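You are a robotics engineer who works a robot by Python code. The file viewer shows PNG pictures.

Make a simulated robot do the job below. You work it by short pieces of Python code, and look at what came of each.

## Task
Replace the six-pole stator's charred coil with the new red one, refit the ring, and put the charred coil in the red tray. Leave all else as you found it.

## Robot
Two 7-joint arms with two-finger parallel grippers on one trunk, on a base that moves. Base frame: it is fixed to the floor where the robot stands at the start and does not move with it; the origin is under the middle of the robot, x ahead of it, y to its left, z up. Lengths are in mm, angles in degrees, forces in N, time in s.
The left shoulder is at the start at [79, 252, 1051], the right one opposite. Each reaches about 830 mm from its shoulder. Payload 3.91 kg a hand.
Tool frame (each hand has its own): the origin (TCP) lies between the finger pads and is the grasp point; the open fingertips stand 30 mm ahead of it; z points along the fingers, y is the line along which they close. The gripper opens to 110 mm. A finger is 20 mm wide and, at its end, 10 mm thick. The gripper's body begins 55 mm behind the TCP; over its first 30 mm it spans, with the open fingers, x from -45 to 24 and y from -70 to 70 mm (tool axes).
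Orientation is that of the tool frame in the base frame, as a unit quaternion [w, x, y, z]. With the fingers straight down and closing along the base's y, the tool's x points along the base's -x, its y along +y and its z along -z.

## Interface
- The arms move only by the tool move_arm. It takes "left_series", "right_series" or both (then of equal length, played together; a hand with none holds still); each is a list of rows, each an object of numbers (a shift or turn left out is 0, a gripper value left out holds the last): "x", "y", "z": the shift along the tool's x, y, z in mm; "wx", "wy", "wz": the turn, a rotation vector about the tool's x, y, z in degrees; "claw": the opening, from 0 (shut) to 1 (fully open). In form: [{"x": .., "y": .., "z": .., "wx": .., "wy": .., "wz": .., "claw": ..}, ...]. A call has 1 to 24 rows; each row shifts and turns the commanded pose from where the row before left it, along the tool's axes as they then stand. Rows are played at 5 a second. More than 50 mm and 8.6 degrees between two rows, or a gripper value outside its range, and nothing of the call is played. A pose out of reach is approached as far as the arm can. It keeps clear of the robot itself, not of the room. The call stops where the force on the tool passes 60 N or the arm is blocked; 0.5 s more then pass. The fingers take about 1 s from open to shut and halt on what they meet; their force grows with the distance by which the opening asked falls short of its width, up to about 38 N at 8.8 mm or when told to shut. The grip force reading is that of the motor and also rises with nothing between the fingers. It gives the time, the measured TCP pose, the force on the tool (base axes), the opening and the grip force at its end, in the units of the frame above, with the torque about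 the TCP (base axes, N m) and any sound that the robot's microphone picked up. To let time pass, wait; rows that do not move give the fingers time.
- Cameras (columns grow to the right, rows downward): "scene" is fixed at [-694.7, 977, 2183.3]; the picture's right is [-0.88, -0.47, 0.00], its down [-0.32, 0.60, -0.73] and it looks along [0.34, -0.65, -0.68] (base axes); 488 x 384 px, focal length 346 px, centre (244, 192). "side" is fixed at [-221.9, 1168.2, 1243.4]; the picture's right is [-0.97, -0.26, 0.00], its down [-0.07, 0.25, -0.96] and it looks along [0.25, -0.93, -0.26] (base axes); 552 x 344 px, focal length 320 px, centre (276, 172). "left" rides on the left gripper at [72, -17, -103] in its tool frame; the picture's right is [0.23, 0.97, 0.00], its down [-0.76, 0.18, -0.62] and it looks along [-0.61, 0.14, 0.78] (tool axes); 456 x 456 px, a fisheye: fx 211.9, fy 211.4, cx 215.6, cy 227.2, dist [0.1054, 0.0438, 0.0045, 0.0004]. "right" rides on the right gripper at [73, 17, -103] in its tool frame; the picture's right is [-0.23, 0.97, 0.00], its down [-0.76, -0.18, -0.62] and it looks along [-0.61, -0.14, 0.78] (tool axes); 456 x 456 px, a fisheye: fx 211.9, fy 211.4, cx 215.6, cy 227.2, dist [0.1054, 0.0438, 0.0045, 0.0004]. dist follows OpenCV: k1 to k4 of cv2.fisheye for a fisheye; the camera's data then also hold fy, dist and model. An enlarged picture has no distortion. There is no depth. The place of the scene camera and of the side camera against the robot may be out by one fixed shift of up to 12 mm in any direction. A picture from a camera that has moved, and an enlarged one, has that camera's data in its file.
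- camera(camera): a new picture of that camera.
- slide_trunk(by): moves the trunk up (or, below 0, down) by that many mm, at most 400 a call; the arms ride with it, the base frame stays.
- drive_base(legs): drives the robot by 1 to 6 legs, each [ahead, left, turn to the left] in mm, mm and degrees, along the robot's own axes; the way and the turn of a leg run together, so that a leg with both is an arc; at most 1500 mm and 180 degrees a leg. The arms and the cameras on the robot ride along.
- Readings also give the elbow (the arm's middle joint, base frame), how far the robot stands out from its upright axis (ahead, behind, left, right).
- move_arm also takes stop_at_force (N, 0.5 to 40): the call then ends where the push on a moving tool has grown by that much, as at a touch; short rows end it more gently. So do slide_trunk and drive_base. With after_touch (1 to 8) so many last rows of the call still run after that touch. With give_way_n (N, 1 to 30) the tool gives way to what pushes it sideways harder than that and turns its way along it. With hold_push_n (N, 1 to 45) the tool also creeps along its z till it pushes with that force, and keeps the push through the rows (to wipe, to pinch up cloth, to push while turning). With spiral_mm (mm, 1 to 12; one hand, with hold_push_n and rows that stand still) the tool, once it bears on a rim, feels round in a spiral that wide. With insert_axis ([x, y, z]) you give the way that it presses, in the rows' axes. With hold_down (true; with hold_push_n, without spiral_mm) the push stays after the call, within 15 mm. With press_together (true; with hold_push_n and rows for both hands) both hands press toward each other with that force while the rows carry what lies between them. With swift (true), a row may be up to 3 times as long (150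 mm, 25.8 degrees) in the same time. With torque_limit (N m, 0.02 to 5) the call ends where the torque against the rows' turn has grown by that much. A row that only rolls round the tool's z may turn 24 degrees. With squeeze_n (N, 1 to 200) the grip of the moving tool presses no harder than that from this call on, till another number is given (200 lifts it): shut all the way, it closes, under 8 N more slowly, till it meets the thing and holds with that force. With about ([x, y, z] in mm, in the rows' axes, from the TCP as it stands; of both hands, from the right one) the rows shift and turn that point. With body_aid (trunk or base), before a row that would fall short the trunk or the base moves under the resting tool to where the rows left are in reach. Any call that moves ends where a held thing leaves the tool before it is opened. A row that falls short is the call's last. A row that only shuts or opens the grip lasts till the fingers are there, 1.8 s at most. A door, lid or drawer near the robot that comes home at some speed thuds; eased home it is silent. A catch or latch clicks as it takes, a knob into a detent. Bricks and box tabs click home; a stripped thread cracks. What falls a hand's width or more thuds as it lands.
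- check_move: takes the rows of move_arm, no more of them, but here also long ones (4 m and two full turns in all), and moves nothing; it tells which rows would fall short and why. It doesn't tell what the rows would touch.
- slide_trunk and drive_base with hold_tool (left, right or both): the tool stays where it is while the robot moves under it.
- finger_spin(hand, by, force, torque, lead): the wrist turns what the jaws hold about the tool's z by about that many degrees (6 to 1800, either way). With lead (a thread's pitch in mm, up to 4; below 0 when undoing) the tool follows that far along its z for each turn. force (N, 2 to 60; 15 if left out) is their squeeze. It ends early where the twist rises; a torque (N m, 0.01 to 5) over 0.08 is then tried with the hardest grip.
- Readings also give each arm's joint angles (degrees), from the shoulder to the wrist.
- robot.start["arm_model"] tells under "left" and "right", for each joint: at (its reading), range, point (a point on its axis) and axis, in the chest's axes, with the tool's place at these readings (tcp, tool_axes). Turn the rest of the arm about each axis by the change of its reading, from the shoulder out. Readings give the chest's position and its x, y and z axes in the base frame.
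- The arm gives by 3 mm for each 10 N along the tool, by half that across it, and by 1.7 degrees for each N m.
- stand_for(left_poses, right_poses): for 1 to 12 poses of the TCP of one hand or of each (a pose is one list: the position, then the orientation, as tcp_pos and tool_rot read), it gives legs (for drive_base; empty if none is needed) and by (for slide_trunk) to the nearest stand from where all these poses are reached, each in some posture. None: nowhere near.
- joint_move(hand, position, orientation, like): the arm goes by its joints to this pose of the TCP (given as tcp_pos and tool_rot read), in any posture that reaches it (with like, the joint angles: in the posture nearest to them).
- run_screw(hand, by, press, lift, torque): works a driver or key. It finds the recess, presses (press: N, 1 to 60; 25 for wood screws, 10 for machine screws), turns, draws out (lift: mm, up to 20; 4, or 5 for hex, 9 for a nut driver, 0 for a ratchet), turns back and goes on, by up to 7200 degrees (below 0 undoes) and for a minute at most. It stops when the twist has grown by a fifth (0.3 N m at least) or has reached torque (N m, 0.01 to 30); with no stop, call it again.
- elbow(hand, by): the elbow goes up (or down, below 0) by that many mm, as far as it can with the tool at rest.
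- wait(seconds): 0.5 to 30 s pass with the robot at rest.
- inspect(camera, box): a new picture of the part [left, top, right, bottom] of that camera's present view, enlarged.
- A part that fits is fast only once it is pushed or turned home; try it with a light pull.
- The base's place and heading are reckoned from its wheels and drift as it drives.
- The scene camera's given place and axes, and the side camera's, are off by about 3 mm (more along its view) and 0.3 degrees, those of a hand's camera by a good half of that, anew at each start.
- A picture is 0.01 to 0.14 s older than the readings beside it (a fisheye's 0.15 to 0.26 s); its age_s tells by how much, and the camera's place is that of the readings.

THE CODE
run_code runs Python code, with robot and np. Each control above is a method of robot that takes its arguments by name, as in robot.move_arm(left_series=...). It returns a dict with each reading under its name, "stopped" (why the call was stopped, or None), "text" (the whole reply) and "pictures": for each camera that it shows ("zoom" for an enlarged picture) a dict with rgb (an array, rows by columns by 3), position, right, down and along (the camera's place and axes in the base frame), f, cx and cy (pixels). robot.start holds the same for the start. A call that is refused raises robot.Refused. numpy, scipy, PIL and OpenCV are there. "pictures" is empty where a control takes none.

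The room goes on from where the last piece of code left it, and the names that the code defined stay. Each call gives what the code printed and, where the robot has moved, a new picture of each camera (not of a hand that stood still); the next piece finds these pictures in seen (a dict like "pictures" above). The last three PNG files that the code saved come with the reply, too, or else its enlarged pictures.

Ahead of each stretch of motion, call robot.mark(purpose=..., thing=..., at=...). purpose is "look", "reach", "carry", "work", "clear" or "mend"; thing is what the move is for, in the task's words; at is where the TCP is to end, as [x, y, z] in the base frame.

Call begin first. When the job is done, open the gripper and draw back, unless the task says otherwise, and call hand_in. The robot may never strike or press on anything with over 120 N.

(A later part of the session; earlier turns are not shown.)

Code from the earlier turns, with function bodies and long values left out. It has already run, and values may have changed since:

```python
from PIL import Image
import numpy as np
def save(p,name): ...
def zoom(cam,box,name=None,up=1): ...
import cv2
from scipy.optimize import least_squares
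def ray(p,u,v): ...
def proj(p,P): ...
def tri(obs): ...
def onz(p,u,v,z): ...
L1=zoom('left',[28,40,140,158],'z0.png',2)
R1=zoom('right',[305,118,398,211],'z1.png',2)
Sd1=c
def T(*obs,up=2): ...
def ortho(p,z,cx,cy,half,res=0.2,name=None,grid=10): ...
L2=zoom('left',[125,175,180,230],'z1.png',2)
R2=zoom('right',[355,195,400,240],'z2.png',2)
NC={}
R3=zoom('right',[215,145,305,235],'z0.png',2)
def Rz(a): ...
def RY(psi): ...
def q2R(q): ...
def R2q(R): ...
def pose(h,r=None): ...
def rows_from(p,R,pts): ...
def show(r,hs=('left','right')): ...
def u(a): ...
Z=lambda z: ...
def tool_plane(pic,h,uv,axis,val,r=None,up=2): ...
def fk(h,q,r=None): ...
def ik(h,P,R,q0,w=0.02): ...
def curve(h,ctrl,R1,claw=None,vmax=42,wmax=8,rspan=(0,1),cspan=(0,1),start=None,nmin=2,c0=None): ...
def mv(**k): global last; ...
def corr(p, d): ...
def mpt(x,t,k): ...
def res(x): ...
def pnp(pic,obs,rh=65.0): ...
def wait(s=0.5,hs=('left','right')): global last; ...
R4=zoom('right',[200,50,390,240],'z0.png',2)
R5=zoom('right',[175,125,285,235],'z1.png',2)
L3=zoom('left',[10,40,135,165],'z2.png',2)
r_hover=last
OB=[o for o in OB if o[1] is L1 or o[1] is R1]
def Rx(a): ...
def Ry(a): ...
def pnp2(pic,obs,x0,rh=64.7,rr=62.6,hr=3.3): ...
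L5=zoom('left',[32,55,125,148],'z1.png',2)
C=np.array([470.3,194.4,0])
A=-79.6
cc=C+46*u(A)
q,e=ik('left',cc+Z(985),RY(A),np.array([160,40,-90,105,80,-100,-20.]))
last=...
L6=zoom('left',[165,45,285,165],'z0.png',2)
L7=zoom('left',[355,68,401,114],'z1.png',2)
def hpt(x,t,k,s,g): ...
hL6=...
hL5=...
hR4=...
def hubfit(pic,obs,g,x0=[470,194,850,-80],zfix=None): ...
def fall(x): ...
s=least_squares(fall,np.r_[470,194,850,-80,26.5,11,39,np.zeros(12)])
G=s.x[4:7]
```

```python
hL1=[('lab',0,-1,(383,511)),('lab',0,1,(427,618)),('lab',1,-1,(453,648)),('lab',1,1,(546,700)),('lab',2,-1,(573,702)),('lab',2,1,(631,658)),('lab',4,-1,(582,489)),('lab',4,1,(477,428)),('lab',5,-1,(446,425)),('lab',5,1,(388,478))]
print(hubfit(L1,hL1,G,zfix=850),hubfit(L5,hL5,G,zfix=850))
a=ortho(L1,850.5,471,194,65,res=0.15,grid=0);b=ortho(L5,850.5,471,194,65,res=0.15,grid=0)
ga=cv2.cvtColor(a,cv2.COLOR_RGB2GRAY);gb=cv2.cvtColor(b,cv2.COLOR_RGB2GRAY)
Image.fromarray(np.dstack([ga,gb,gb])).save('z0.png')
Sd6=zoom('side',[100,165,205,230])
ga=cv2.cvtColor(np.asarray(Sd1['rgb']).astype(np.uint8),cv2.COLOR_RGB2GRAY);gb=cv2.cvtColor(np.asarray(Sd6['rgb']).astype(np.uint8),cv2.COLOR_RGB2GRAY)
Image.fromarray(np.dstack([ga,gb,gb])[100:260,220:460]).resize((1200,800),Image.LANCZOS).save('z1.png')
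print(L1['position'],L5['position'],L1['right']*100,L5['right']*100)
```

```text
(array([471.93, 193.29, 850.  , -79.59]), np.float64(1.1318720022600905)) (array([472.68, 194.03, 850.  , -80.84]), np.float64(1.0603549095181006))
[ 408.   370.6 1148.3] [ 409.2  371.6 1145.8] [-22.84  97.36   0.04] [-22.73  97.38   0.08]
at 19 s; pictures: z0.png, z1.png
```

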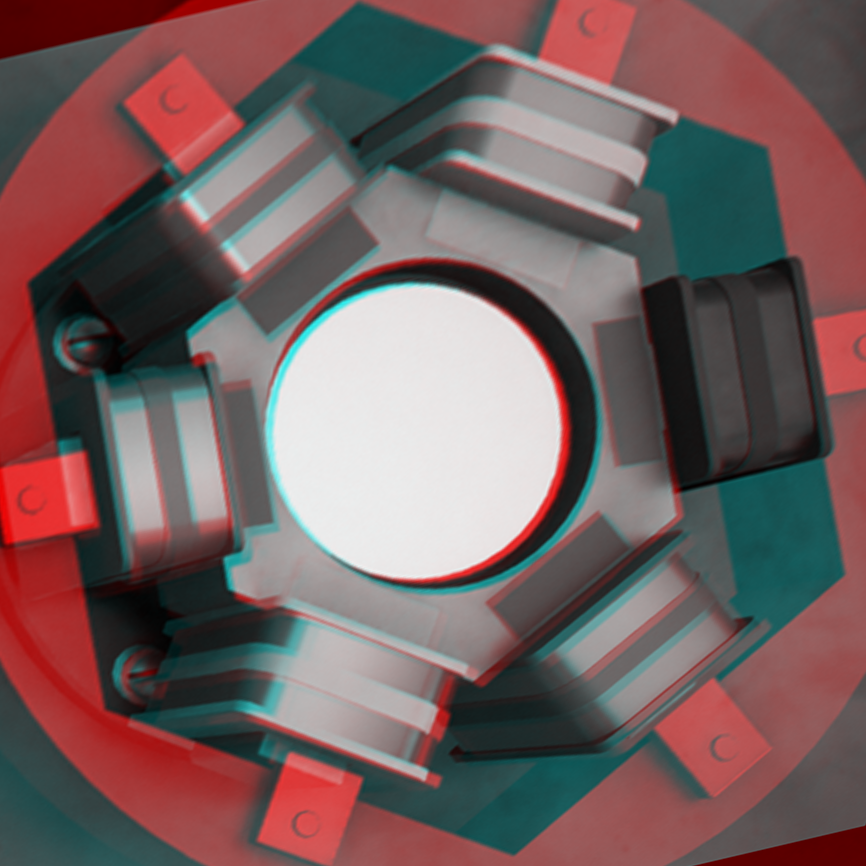

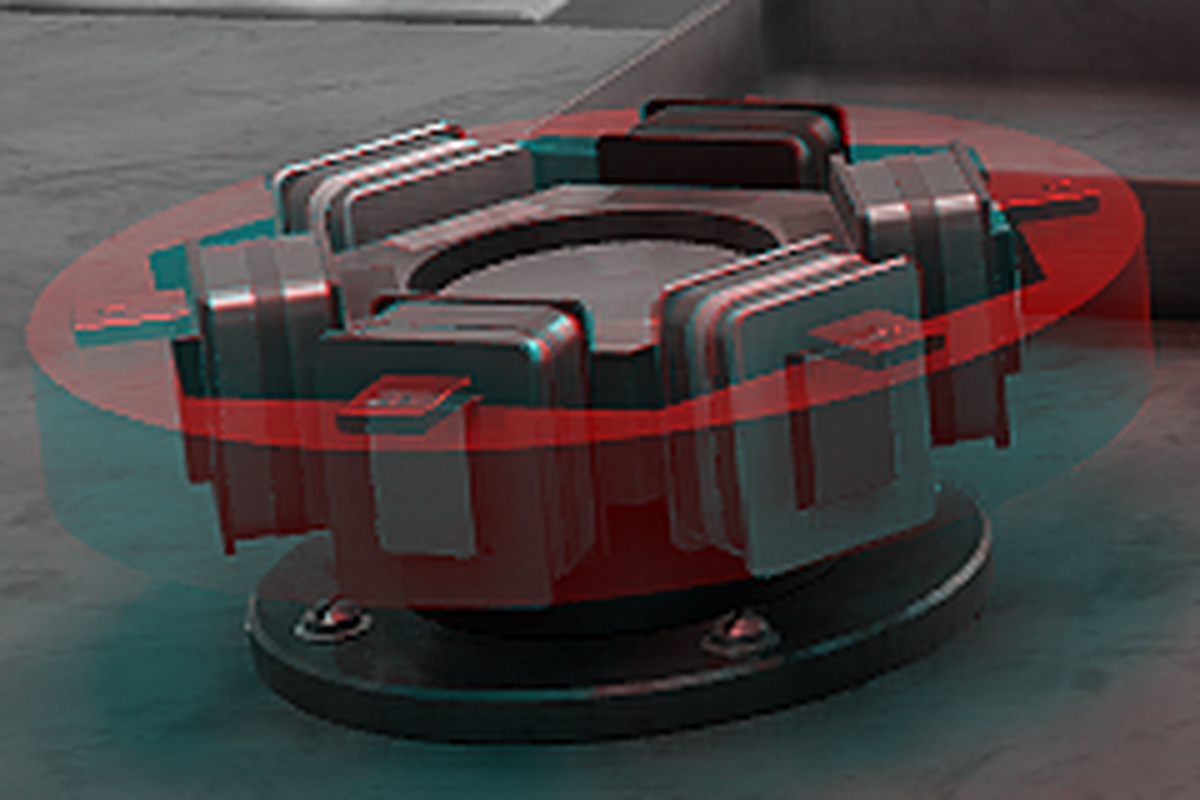

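```python
C=np.array([470.5,193.8,0]);A=-80.7
cc=C+46*u(A)
rows=curve('left',[cc+Z(897)],RY(A),claw=38/110,vmax=24,cspan=(0,.8))+[dict(z=0.5),dict()]
mv(left_series=rows);print(cc)
L9=zoom('left',[135,45,305,215],'z0.png',2)
L10=zoom('left',[150,130,270,250],'z1.png',2)
Sd7=zoom('side',[120,160,212,218],'z2.png',2)
r_l2=last
```

```text
t 20.9 stopped: None
left [478.7 147.8 898.1] rpy [  0.15  -0.18 -80.35] F [0.4, -0.1, -0.3] M [0.0, 0.0, 0.0] gap 38.1 gf 0.1 q [131.5, 38.0, -93.8, 110.9, 96.7, -88.7, -7.7] elb [358.5, 430.3, 1092.2]
   left joints allow a turn about the tool's z of: [160.0, -180.0]
   robot x, y, heading: [-5.5, 2.8, 0.1]
   chest position: [62.2, 0.7, 1061.8]
[477.93 148.4    0.  ]
at 21 s; pictures: scene, left, side, z0.png, z1.png, z2.png
```

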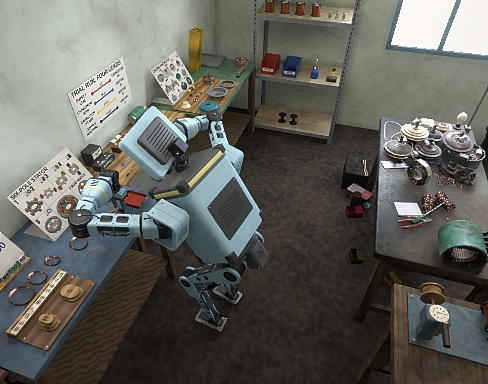

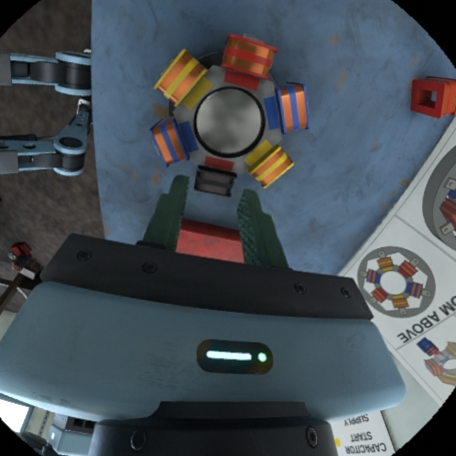

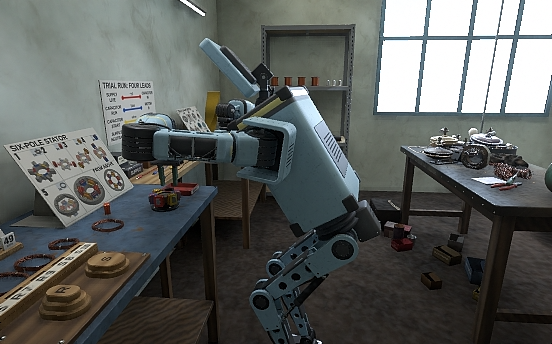

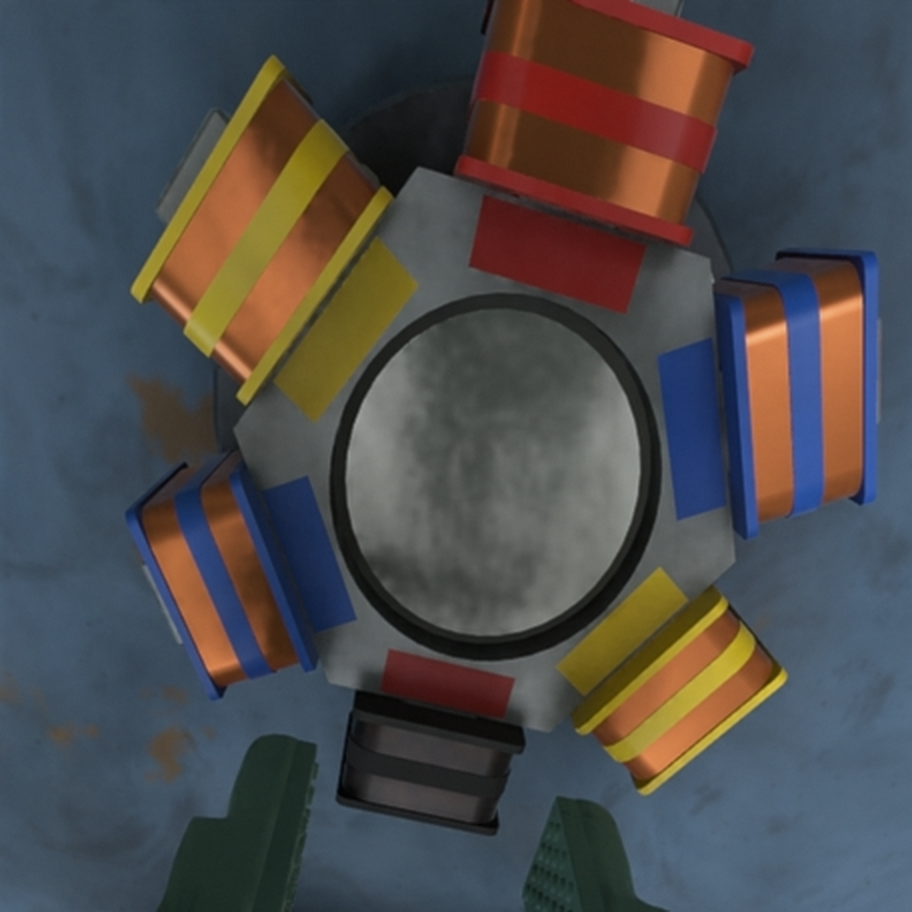

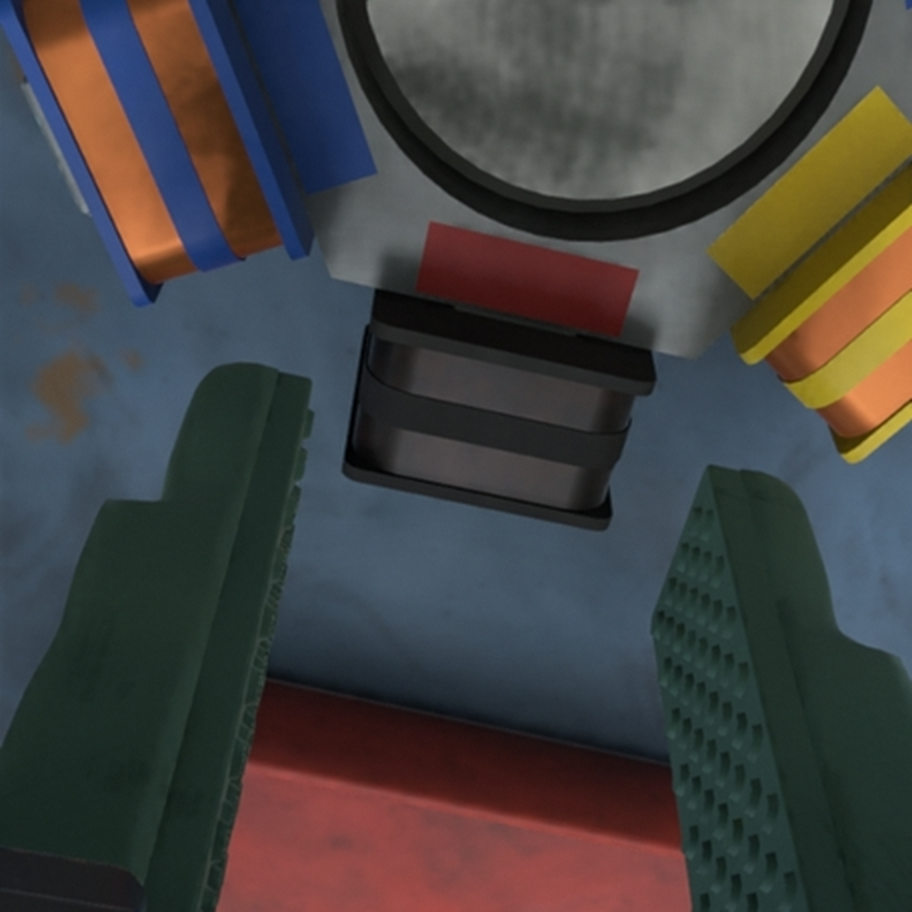

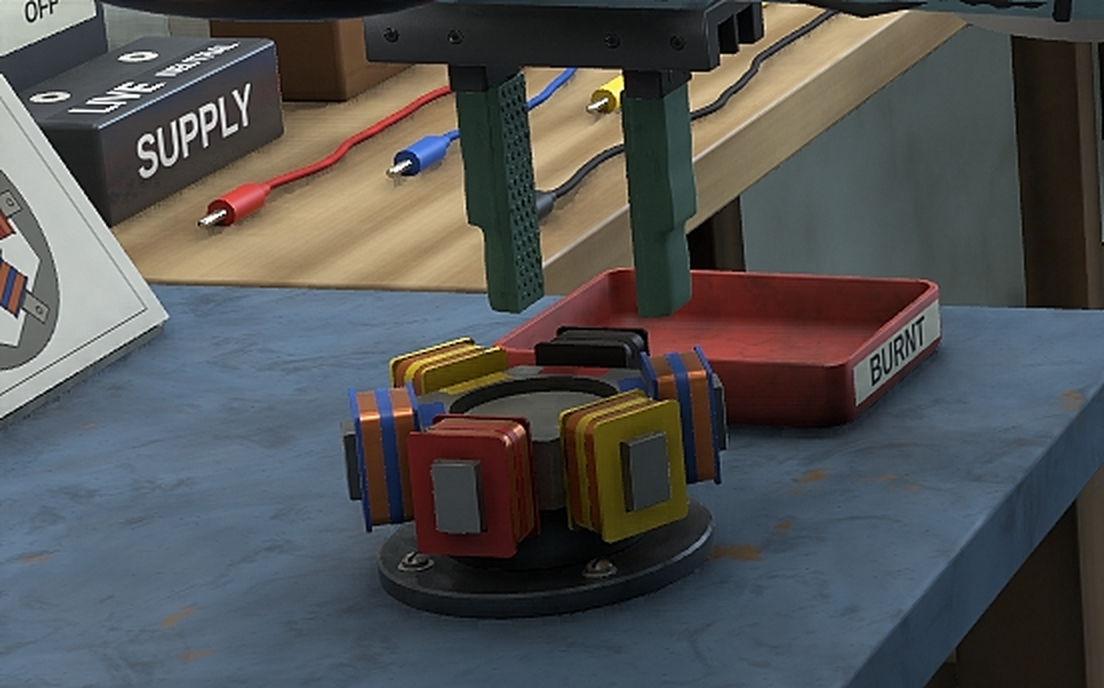

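```python
hL9=[('lab',0,-1,(388,649)),('lab',0,1,(516,679)),('lab',1,-1,(557,667)),('lab',1,1,(661,567)),('lab',2,-1,(677,520)),('lab',2,1,(657,354)),('lab',3,-1,(627,314)),('lab',3,1,(469,265)),('lab',4,-1,(418,286)),('lab',4,1,(314,424)),('lab',5,-1,(308,476)),('lab',5,1,(355,620)),
 ('hex',0,0,(551,734)),('hex',1,0,(735,562)),('hex',2,0,(709,259)),('hex',3,0,(417,166)),('hex',4,0,(233,431)),('hex',5,0,(327,683))]
def toolpt(h,r,P):
    p,R=pose(h,r);return p+R@np.array(P,float)
hole={'bn':(1,-1),'bf':(-1,-1),'tf':(-1,1),'tn':(1,1)}
HO=[('l',L2,{'bn':(478,327),'bf':(385,384),'tf':(336,480),'tn':(431,426)}),('l',L7,{'bn':(232,432),'bf':(210,611),'tf':(374,619),'tn':(408,425)}),('r',R2,{'bn':(408,379),'bf':(314,446),'tf':(412,531),'tn':(509,465)}),('r',R4,{'bn':(825,786),'bf':(784,819),'tf':(837,859),'tn':(879,824)})]
grp={id(L1):0,id(L2):0,id(L5):1,id(L6):2,id(L7):2,id(L9):3,id(R1):4,id(R2):4,id(R4):5}
def fall(x):
    r=[];dl=x[7:13];dr=x[13:19]
    def cam(pic,h):
        q=corr(pic,dl if h=='l' else dr);i=grp[id(pic)];q['position']=q['position']+x[31+3*i:34+3*i];return q
    xa=np.r_[x[:3],x[19]]
    for pic,obs,h,xx in ((L1,hL1,'l',xa),(L5,hL5,'l',x),(L6,hL6,'l',x),(L9,hL9,'l',x),(R4,hR4,'r',xa)):
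        c_=cam(pic,h);r+=[proj(c_,hpt(xx,t,k,s,x[4:7]))[0]*2-np.array(uv)-.5 for t,k,s,uv in obs]
    for h,p,t,k,uv in OB:
        r.append(proj(cam(p,h),mpt(np.r_[xa,x[28:31]],t,k))[0]*2-np.array(uv)-.5)
    for h,pic,o in HO:
        for n,uv in o.items():
            P=x[22:25]+hole[n][0]*x[26]*u(x[25]+90)+Z(hole[n][1]*x[27]);r.append((proj(cam(pic,h),P)[0]*2-np.array(uv)-.5)/2)
    for pic,h,rr,d,gp,uvs in ((L10,'left',r_l2,dl,19.05,[(312,379),(708,464)]),(R5,'right',r_hover,dr,10.75,[(186,519),(433,465)])):
        for sg,uv in zip((-1,1),uvs):
            r.append((proj(corr(pic,d),toolpt(h,rr,[x[20],sg*(gp+.5),x[21]]))[0]*2-np.array(uv)-.5)/5)
    return np.r_[np.ravel(r),x[7:10]/1.5,x[10:13]/.18,x[13:16]/1.5,x[16:19]/.18,(x[20]-9.7)/.4,(x[21]-29.7)/.5,x[31:]/.4]
s=least_squares(fall,np.r_[470,194,850,-80,26.5,11,39,np.zeros(12),-79.6,9.7,29.7,627,295,816,44,7.3,11,64.7,62.6,3.3,np.zeros(18)]);print(s.x,np.sqrt(np.mean(s.fun**2)))
X2=s.x;DL=X2[7:13];DR=X2[13:19];G=X2[4:7]
p,R=pose('left');print('cam in tool',R.T@(L9['position']-p))
for d in (np.zeros(6),DL):
    hx,e=hubfit(corr(L9,d),hL9,G);print(hx,e,'hub in tool',R.T@(hx[:3]-p))
    for uv in [(312,379),(708,464),(651,630)]: print(uv,tool_plane(corr(L10,d),'left',uv,2,30))
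    for uv in [(369,320),(657,382),(341,476),(609,532)]: print('coil',R.T@(onz(corr(L10,d),uv[0]/2,uv[1]/2,hx[2]+7.5)-p))
```

```text
[470.25 194.19 850.61 -80.59  25.96  10.96  39.27   1.37  -0.59  -1.06
   0.17  -0.01  -0.03  -0.23   0.94  -2.36  -0.06  -0.01  -0.18 -79.47
  10.07  30.04 625.14 295.89 817.9   43.88   7.3   11.13  65.07  63.02
   3.25   0.68  -0.11  -0.35  -0.26  -0.45   0.29  -1.16   1.39  -0.61
   0.34  -0.24   0.23  -0.21  -0.67   0.11   0.61   0.09   0.33] 0.9801882589403311
cam in tool [  73.53  -18.21 -102.87]
[469.31 192.49 850.01 -80.57] 0.8949777280792647 hub in tool [45.78 -1.89 47.94]
(312, 379) [  9.24 -21.58  30.  ]
(708, 464) [ 9.15 17.67 30.  ]
(651, 630) [-11.01  17.86  30.  ]
coil [ 11.68 -17.27  40.51]
coil [11.76 12.56 40.58]
coil [ -6.17 -17.17  40.56]
coil [-6.38 12.55 40.64]
[469.91 194.43 850.35 -80.56] 0.8857240182607473 hub in tool [47.6  -0.97 47.61]
(312, 379) [ 10.87 -20.64  30.  ]
(708, 464) [10.8  18.69 30.  ]
(651, 630) [-9.36 18.86 30.  ]
coil [ 13.49 -16.34  40.17]
coil [13.6  13.48 40.25]
coil [ -4.33 -16.24  40.23]
coil [-4.51 13.46 40.3 ]
at 21 s; pictures: none, as the robot has not moved
```

```python
mv(left_series=[dict(z=10,y=-0.2,x=0.3),dict(z=12),dict(z=10),dict(z=5.5)],stop_at_force=5)
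if last['stopped'] is None:
    L11=zoom('left',[150,130,270,250],'z0.png',2)
    mv(left_series=[dict(claw=0),dict(claw=0),dict(claw=0)],squeeze_n=28)
    r_cgrip=last
    L12=zoom('left',[150,130,270,250],'z1.png',2)
    L13=zoom('left',[125,45,335,255],'z2.png',2)
    Sd8=zoom('side',[120,160,212,218])
```

```text
t 22.8 stopped: None
left [478.  149.1 860.3] rpy [  0.14  -0.34 -80.92] F [1.2, -0.4, 3.7] M [0.01, 0.13, 0.03] gap 38.1 gf 0.0 q [128.4, 38.0, -96.6, 111.5, 92.7, -85.2, -7.8] elb [357.4, 434.1, 1075.0]
   left joints allow a turn about the tool's z of: [160.0, -180.0]
   robot x, y, heading: [-5.5, 2.8, 0.1]
   chest position: [62.2, 0.6, 1062.0]
t 24.0 stopped: None
left [477.2 148.9 859. ] rpy [  0.16  -0.01 -80.76] F [-0.5, -0.2, 0.6] M [0.01, 0.03, 0.05] gap 29.5 gf 22.7 q [128.3, 37.9, -96.7, 111.4, 92.5, -85.2, -7.7] elb [358.6, 435.2, 1074.8]
   left joints allow a turn about the tool's z of: [160.0, -180.0]
   robot x, y, heading: [-5.5, 2.8, 0.1]
   chest position: [62.1, 0.7, 1062.0]
at 24 s; pictures: scene, left, side, z0.png, z1.png, z2.png
```

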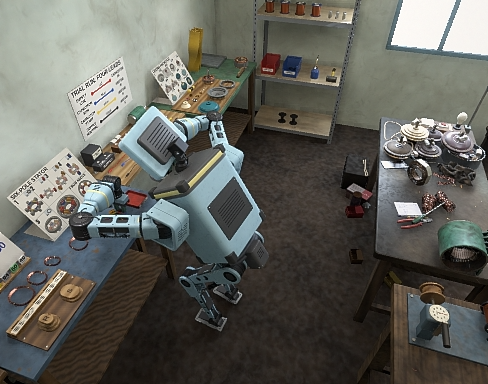

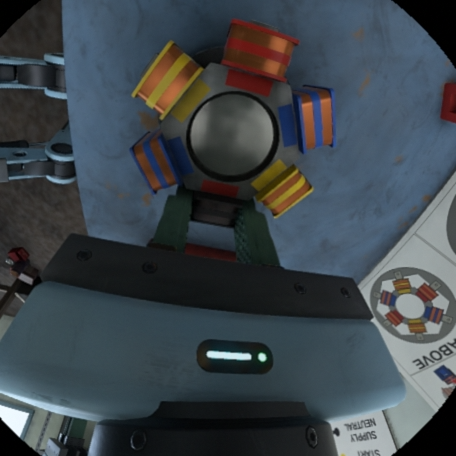

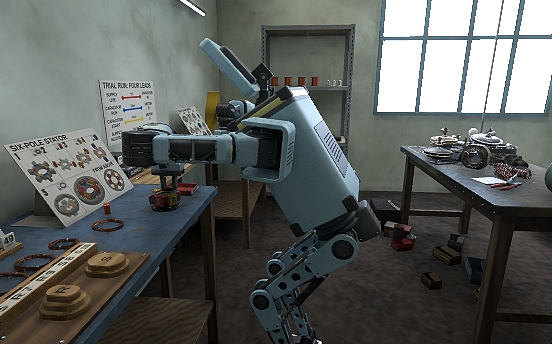

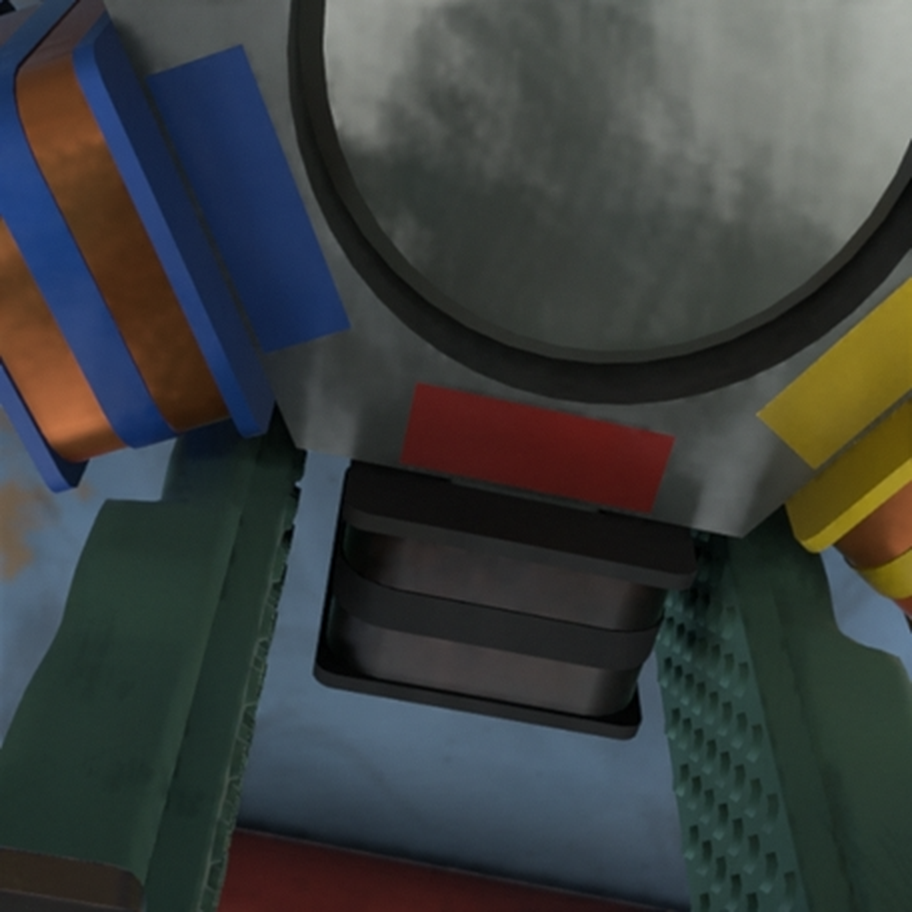

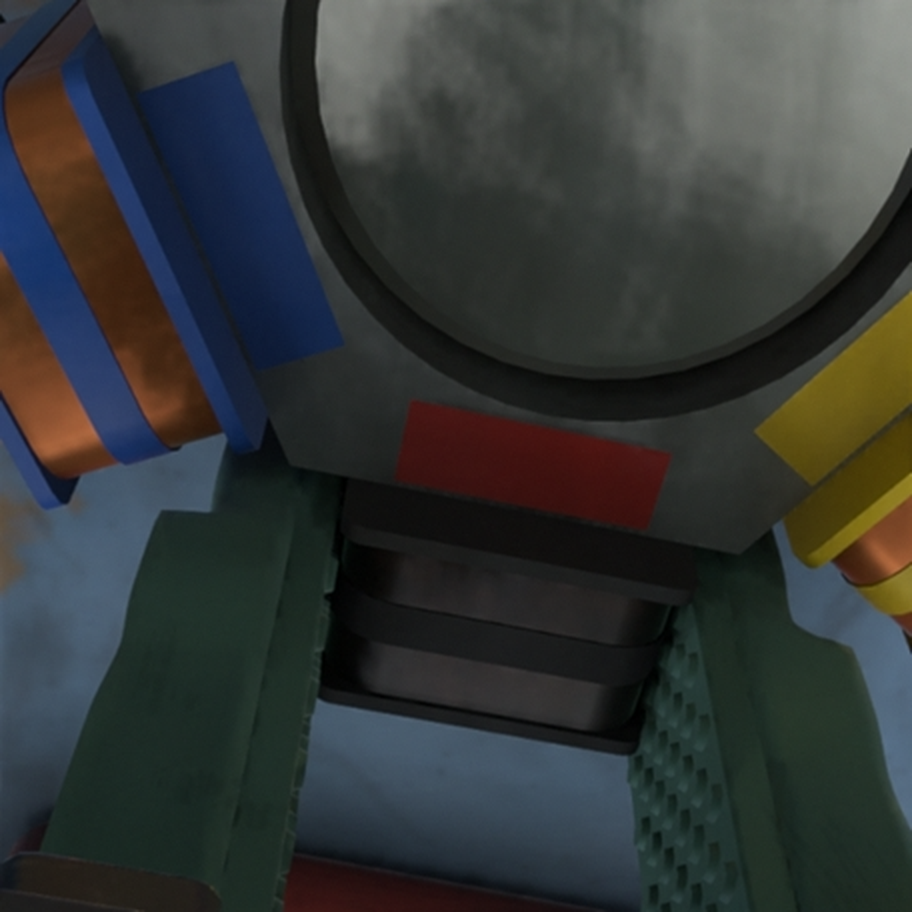

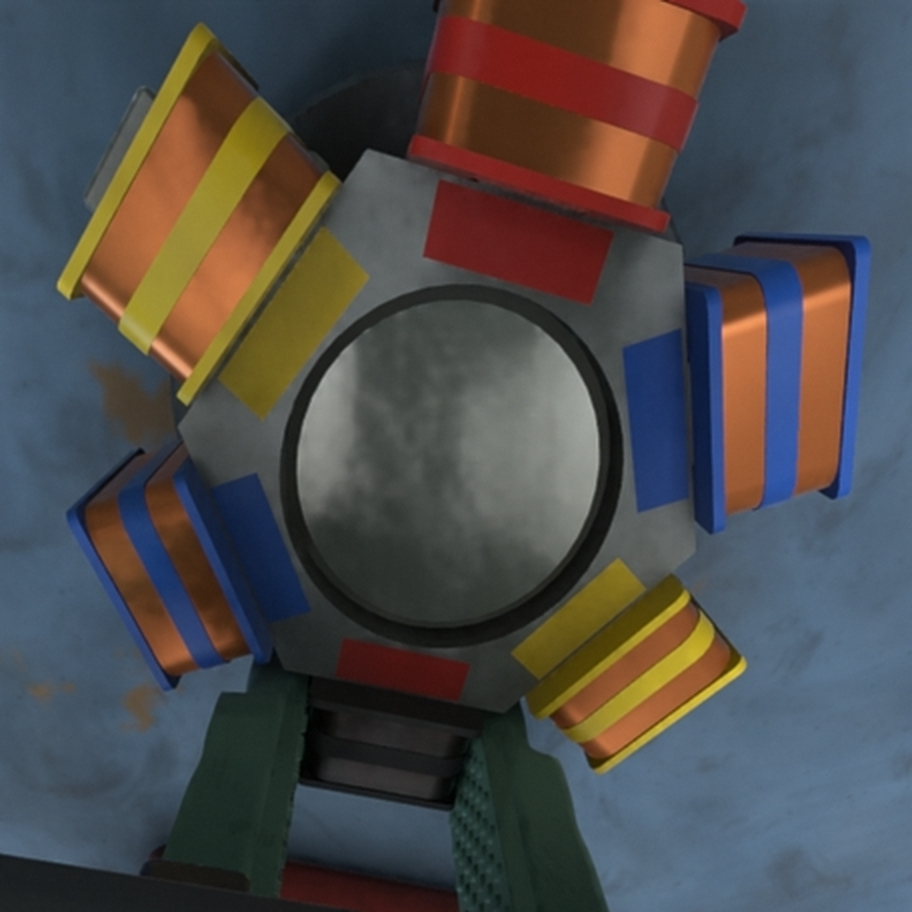

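```python
robot.mark(purpose='work',thing='charred coil',at=[float(v) for v in C+78*u(A)+Z(859.5)])
mv(left_series=[dict(x=-4,z=-0.3),dict(x=-8),dict(x=-10),dict(x=-8),dict(x=-2)],stop_at_force=18)
r_cout=last
L14=zoom('left',[150,130,270,250],'z1.png',2)
L15=zoom('left',[125,15,335,225],'z2.png',2)
Sd9=zoom('side',[120,160,212,218],'z0.png',2)
```

```text
t 25.7 stopped: None
left [481.9 118.3 859.2] rpy [  0.16  -0.01 -80.76] F [-1.0, -0.7, -0.3] M [0.03, 0.02, 0.0] gap 29.5 gf 22.6 q [127.7, 32.8, -95.9, 108.3, 92.5, -85.5, -5.6] elb [375.0, 409.8, 1071.7]
   left joints allow a turn about the tool's z of: [160.0, -180.0]
   robot x, y, heading: [-5.5, 2.8, 0.1]
   chest position: [62.3, 0.6, 1062.0]
at 26 s; pictures: scene, left, side, z1.png, z2.png, z0.png
```

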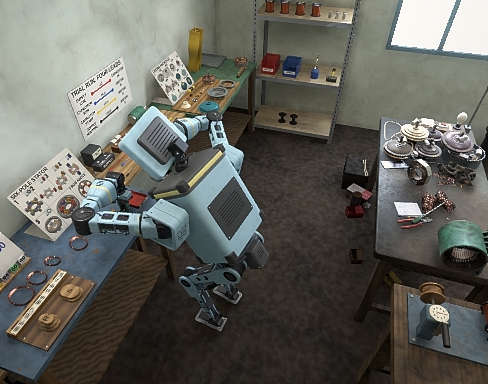

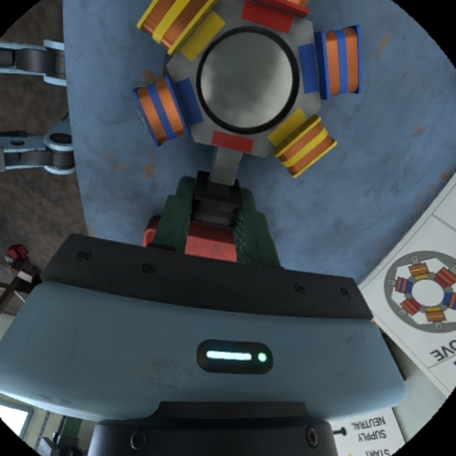

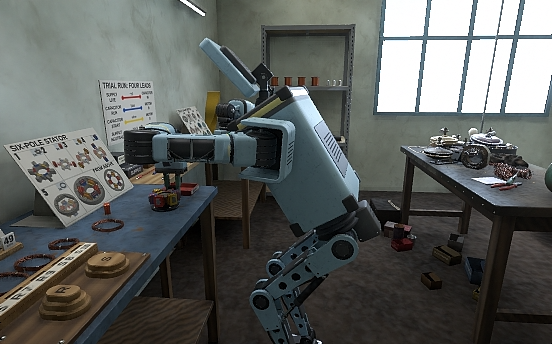

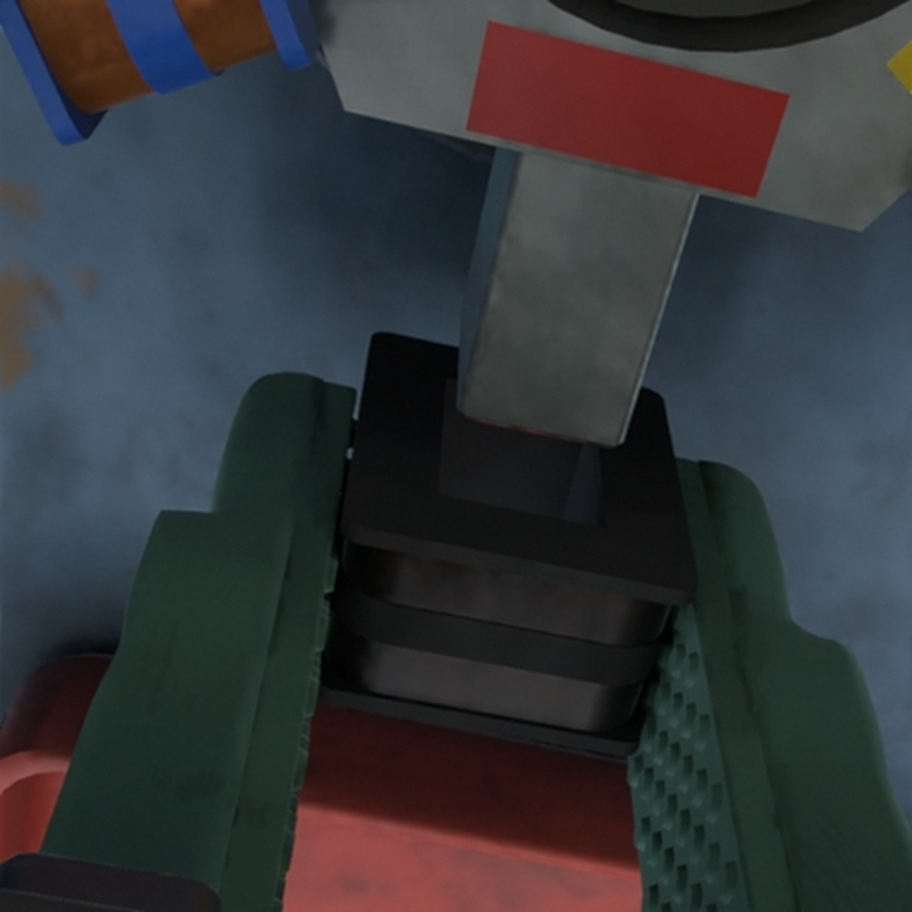

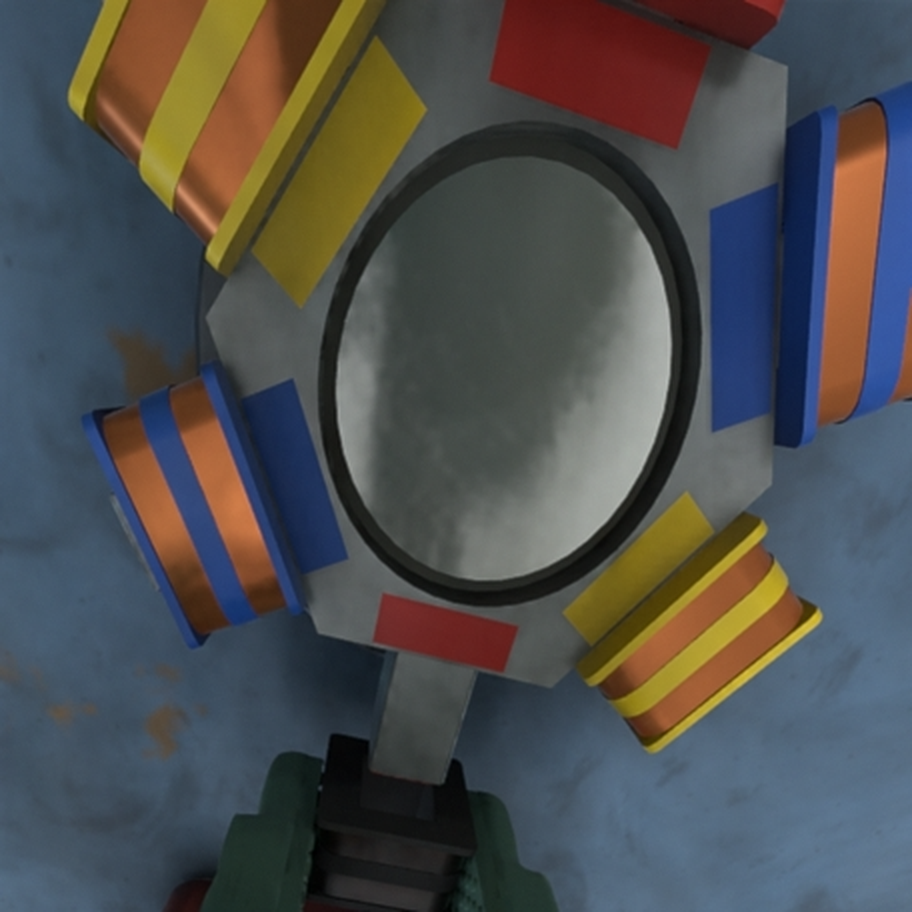

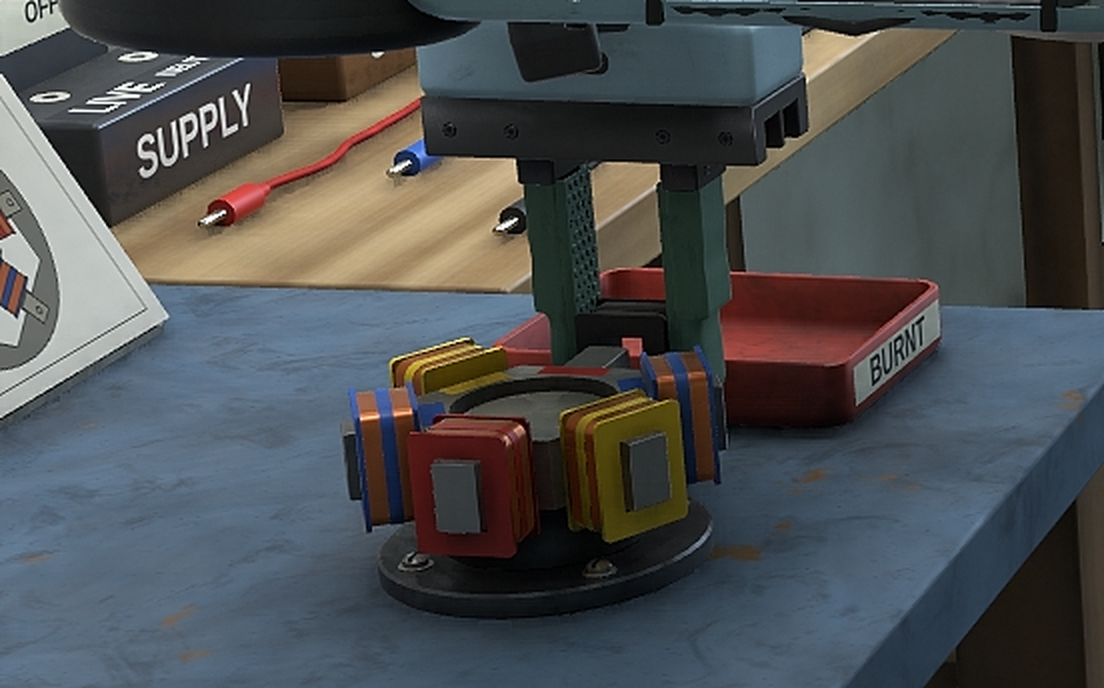

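```python
print(T((corr(L3,DL),345,786),(corr(R3,DR),725,712)))
tc=np.array([onz(corr(R3,DR),a/2,b/2,823) for a,b in [(138,345),(630,185),(725,712),(300,822)]]);print(tc,tc.mean(0))
tm=tc.mean(0);tp=np.array([tm[0]-5,tm[1]+2,0])
robot.mark(purpose='carry',thing='charred coil',at=[float(tp[0]),float(tp[1]),841.])
p,R=pose('left')
rows=curve('left',[p+Z(45)+10*u(A),tp+Z(915),tp+Z(850)],R,vmax=22)
print(len(rows),robot.check_move(left_series=rows+[dict(z=12)])['text'])
pp=p.copy()
for r in rows: pp=pp+R@np.array([r['x'],r['y'],r['z']]);print(pp)
```

```text
(array([564.65,  78.6 , 825.31]), [0.69, 0.69])
[[455.14 -28.6  823.  ]
 [444.91  63.39 823.  ]
 [567.31  79.19 823.  ]
 [576.62 -14.44 823.  ]] [511.    24.88 823.  ]
9 every row is in reach
[482.44 115.64 867.25]
[484.22 108.19 878.56]
[487.67  94.78 889.03]
[492.43  76.8  895.18]
[497.71  57.22 894.54]
[502.28  40.43 885.79]
[504.94  30.73 871.72]
[505.86  27.39 858.49]
[506.    26.88 850.  ]
at 26 s; pictures: scene, side
```

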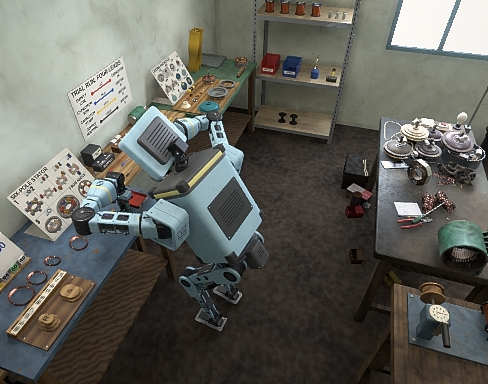

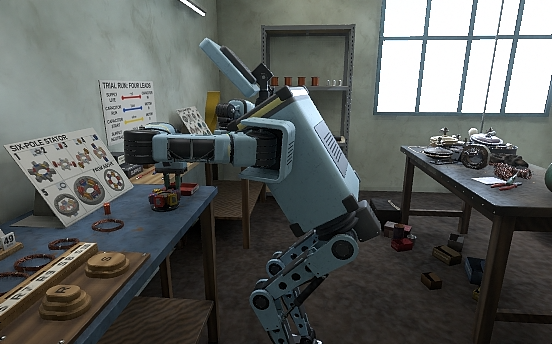

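```python
mv(left_series=rows)
mv(left_series=[dict(z=4),dict(z=2),dict(z=2),dict(z=2),dict(z=2),dict(z=2)],stop_at_force=2.5)
L16=zoom('left',[120,110,310,270],'z1.png',2)
Sd10=zoom('side',[130,155,222,213],'z0.png',2)
```

```text
t 28.0 stopped: None
left [508.   24.7 849.4] rpy [  0.16  -0.01 -80.76] F [1.7, 0.4, -0.3] M [-0.03, 0.01, 0.0] gap 29.5 gf 22.7 q [126.7, 16.1, -96.4, 92.9, 93.1, -84.4, -4.4] elb [409.2, 317.4, 1069.7]
   left joints allow a turn about the tool's z of: [160.0, -200.0]
   robot x, y, heading: [-5.5, 2.8, 0.1]
   chest position: [61.7, -0.6, 1061.3]
t 29.5 stopped: stopped in row 5 (left hand): the force on the tool changed by as much as was asked; the commanded pose now lies on the row's line, as far along as the tool got
left [506.   24.9 842.5] rpy [  0.07  -0.09 -80.76] F [0.4, 0.9, 1.3] M [-0.01, 0.03, -0.02] gap 29.5 gf 22.6 q [125.7, 16.2, -96.8, 93.2, 92.2, -83.8, -4.1] elb [406.5, 318.4, 1064.3]
   left joints allow a turn about the tool's z of: [160.0, -180.0]
   robot x, y, heading: [-5.5, 2.8, 0.1]
   chest position: [61.5, -0.6, 1061.3]
   stopped in row 5 (left hand): the force on the tool changed by as much as was asked; the commanded pose now lies on the row's line, as far along as the tool got
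at 30 s; pictures: scene, left, side, z1.png, z0.png
```

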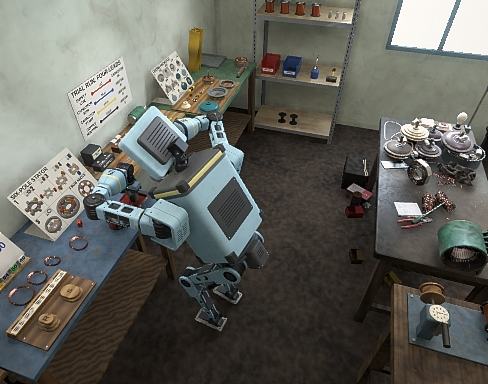

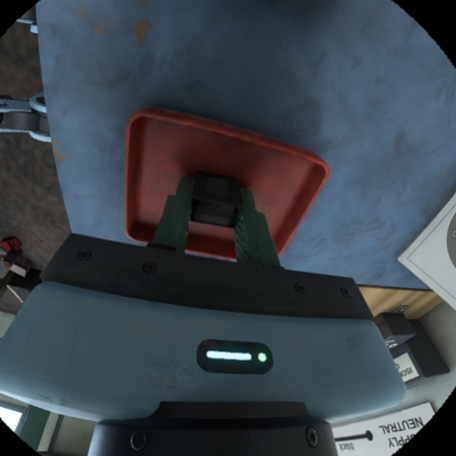

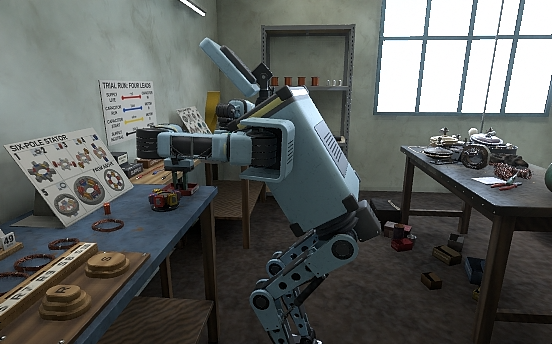

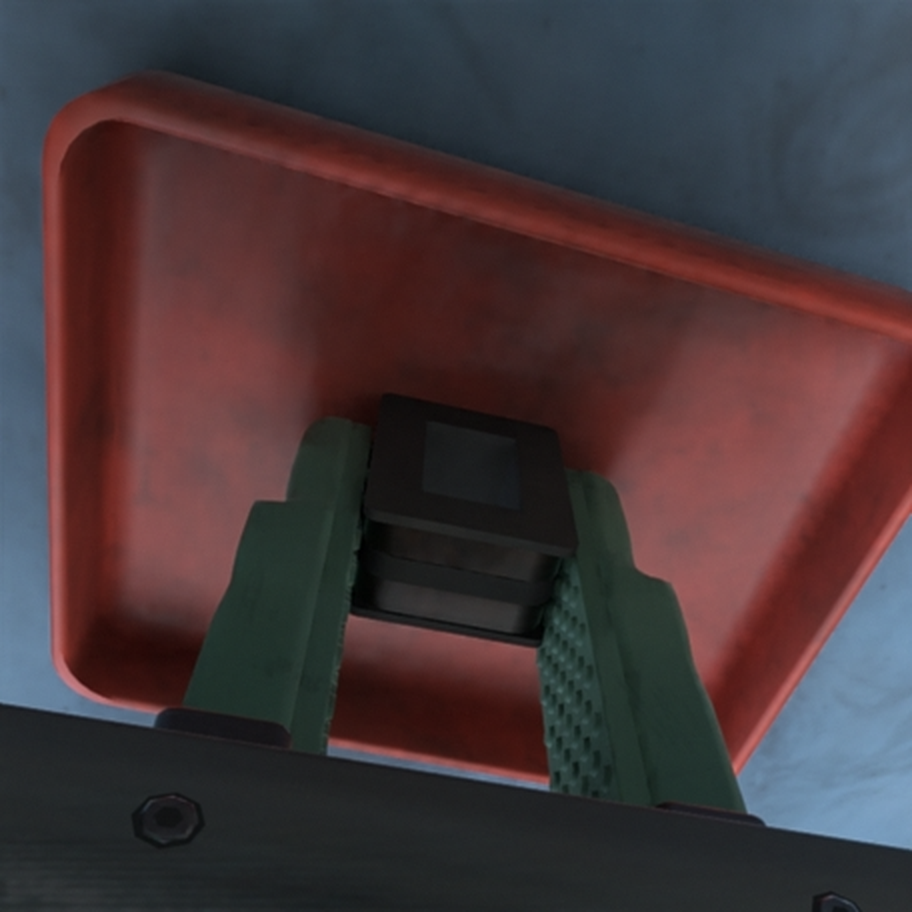

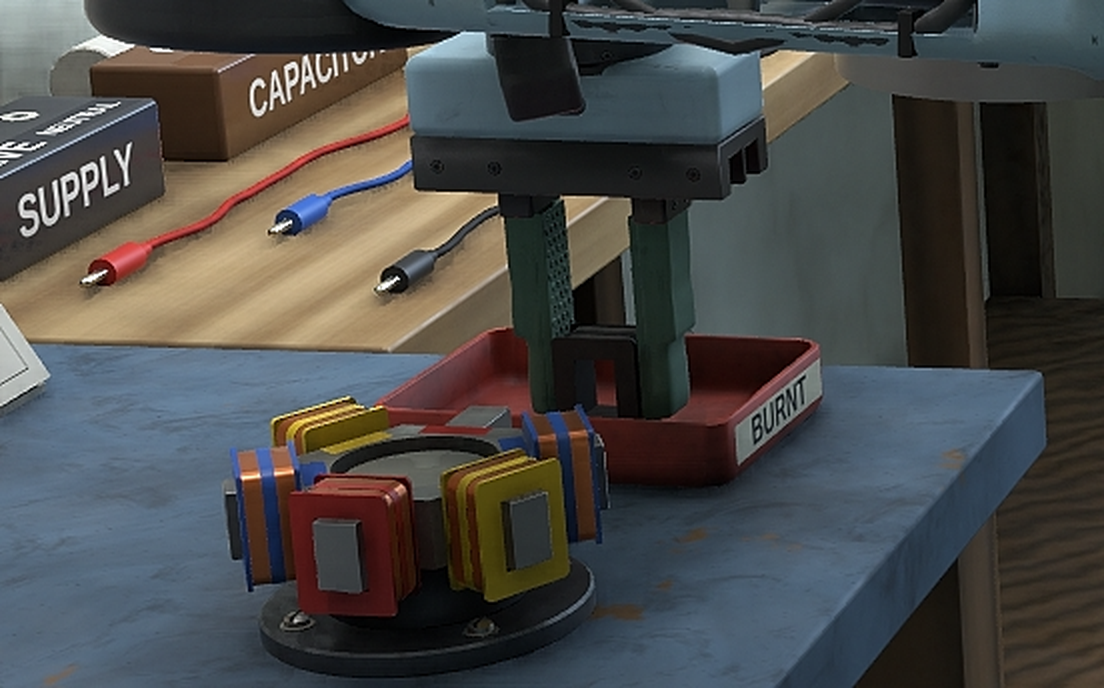

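```python
AN=43.9
ncen=np.array([625.14,295.89,0])+9*u(AN);ng=ncen-3.6*u(AN)
p,R=pose('left')
rows=curve('left',[p+Z(115),ng+Z(960),ng+Z(882)],RY(AN-180),claw=42/110,start=(p+Z(36),R),c0=42/110,vmax=42,rspan=(.05,.92))+[dict(z=1),dict()]
pre=[dict(claw=42/110),dict(z=-12),dict(z=-24)]
print(len(rows),robot.check_move(left_series=pre+rows+[dict(z=42)])['text'])
robot.mark(purpose='clear',thing='charred coil',at=[float(v) for v in p+Z(36)])
mv(left_series=pre[:1])
robot.mark(purpose='reach',thing='new red coil',at=[float(ng[0]),float(ng[1]),840.5])
mv(left_series=pre[1:]+rows)
r_l3=last
L17=zoom('left',[150,130,270,250],'z1.png',2)
Sd11=zoom('side',[80,150,210,231],'z0.png',2)
```

```text
13 every row is in reach
t 30.1 stopped: None
left [506.6  26.2 841.2] rpy [  0.07  -0.09 -80.76] F [0.4, -0.1, -0.1] M [-0.01, -0.01, 0.01] gap 42.4 gf 0.1 q [125.7, 16.3, -96.8, 93.3, 92.2, -83.8, -4.1] elb [405.9, 316.2, 1065.6]
   left joints allow a turn about the tool's z of: [160.0, -180.0]
   robot x, y, heading: [-5.5, 2.8, 0.1]
   chest position: [61.6, -0.6, 1061.3]
t 33.4 stopped: None
left [629.6 301.8 881.3] rpy [  -0.04   -0.11 -136.1 ] F [-0.1, 0.5, 0.5] M [0.02, -0.01, -0.02] gap 42.4 gf 0.2 q [125.5, 39.7, -91.0, 72.2, 91.8, -91.1, -103.7] elb [353.8, 440.4, 1061.0]
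   left joints allow a turn about the tool's z of: [60.0, -270.0]
   robot x, y, heading: [-5.5, 2.8, 0.1]
   chest position: [61.5, -0.6, 1061.4]
at 33 s; pictures: scene, left, side, z1.png, z0.png
```

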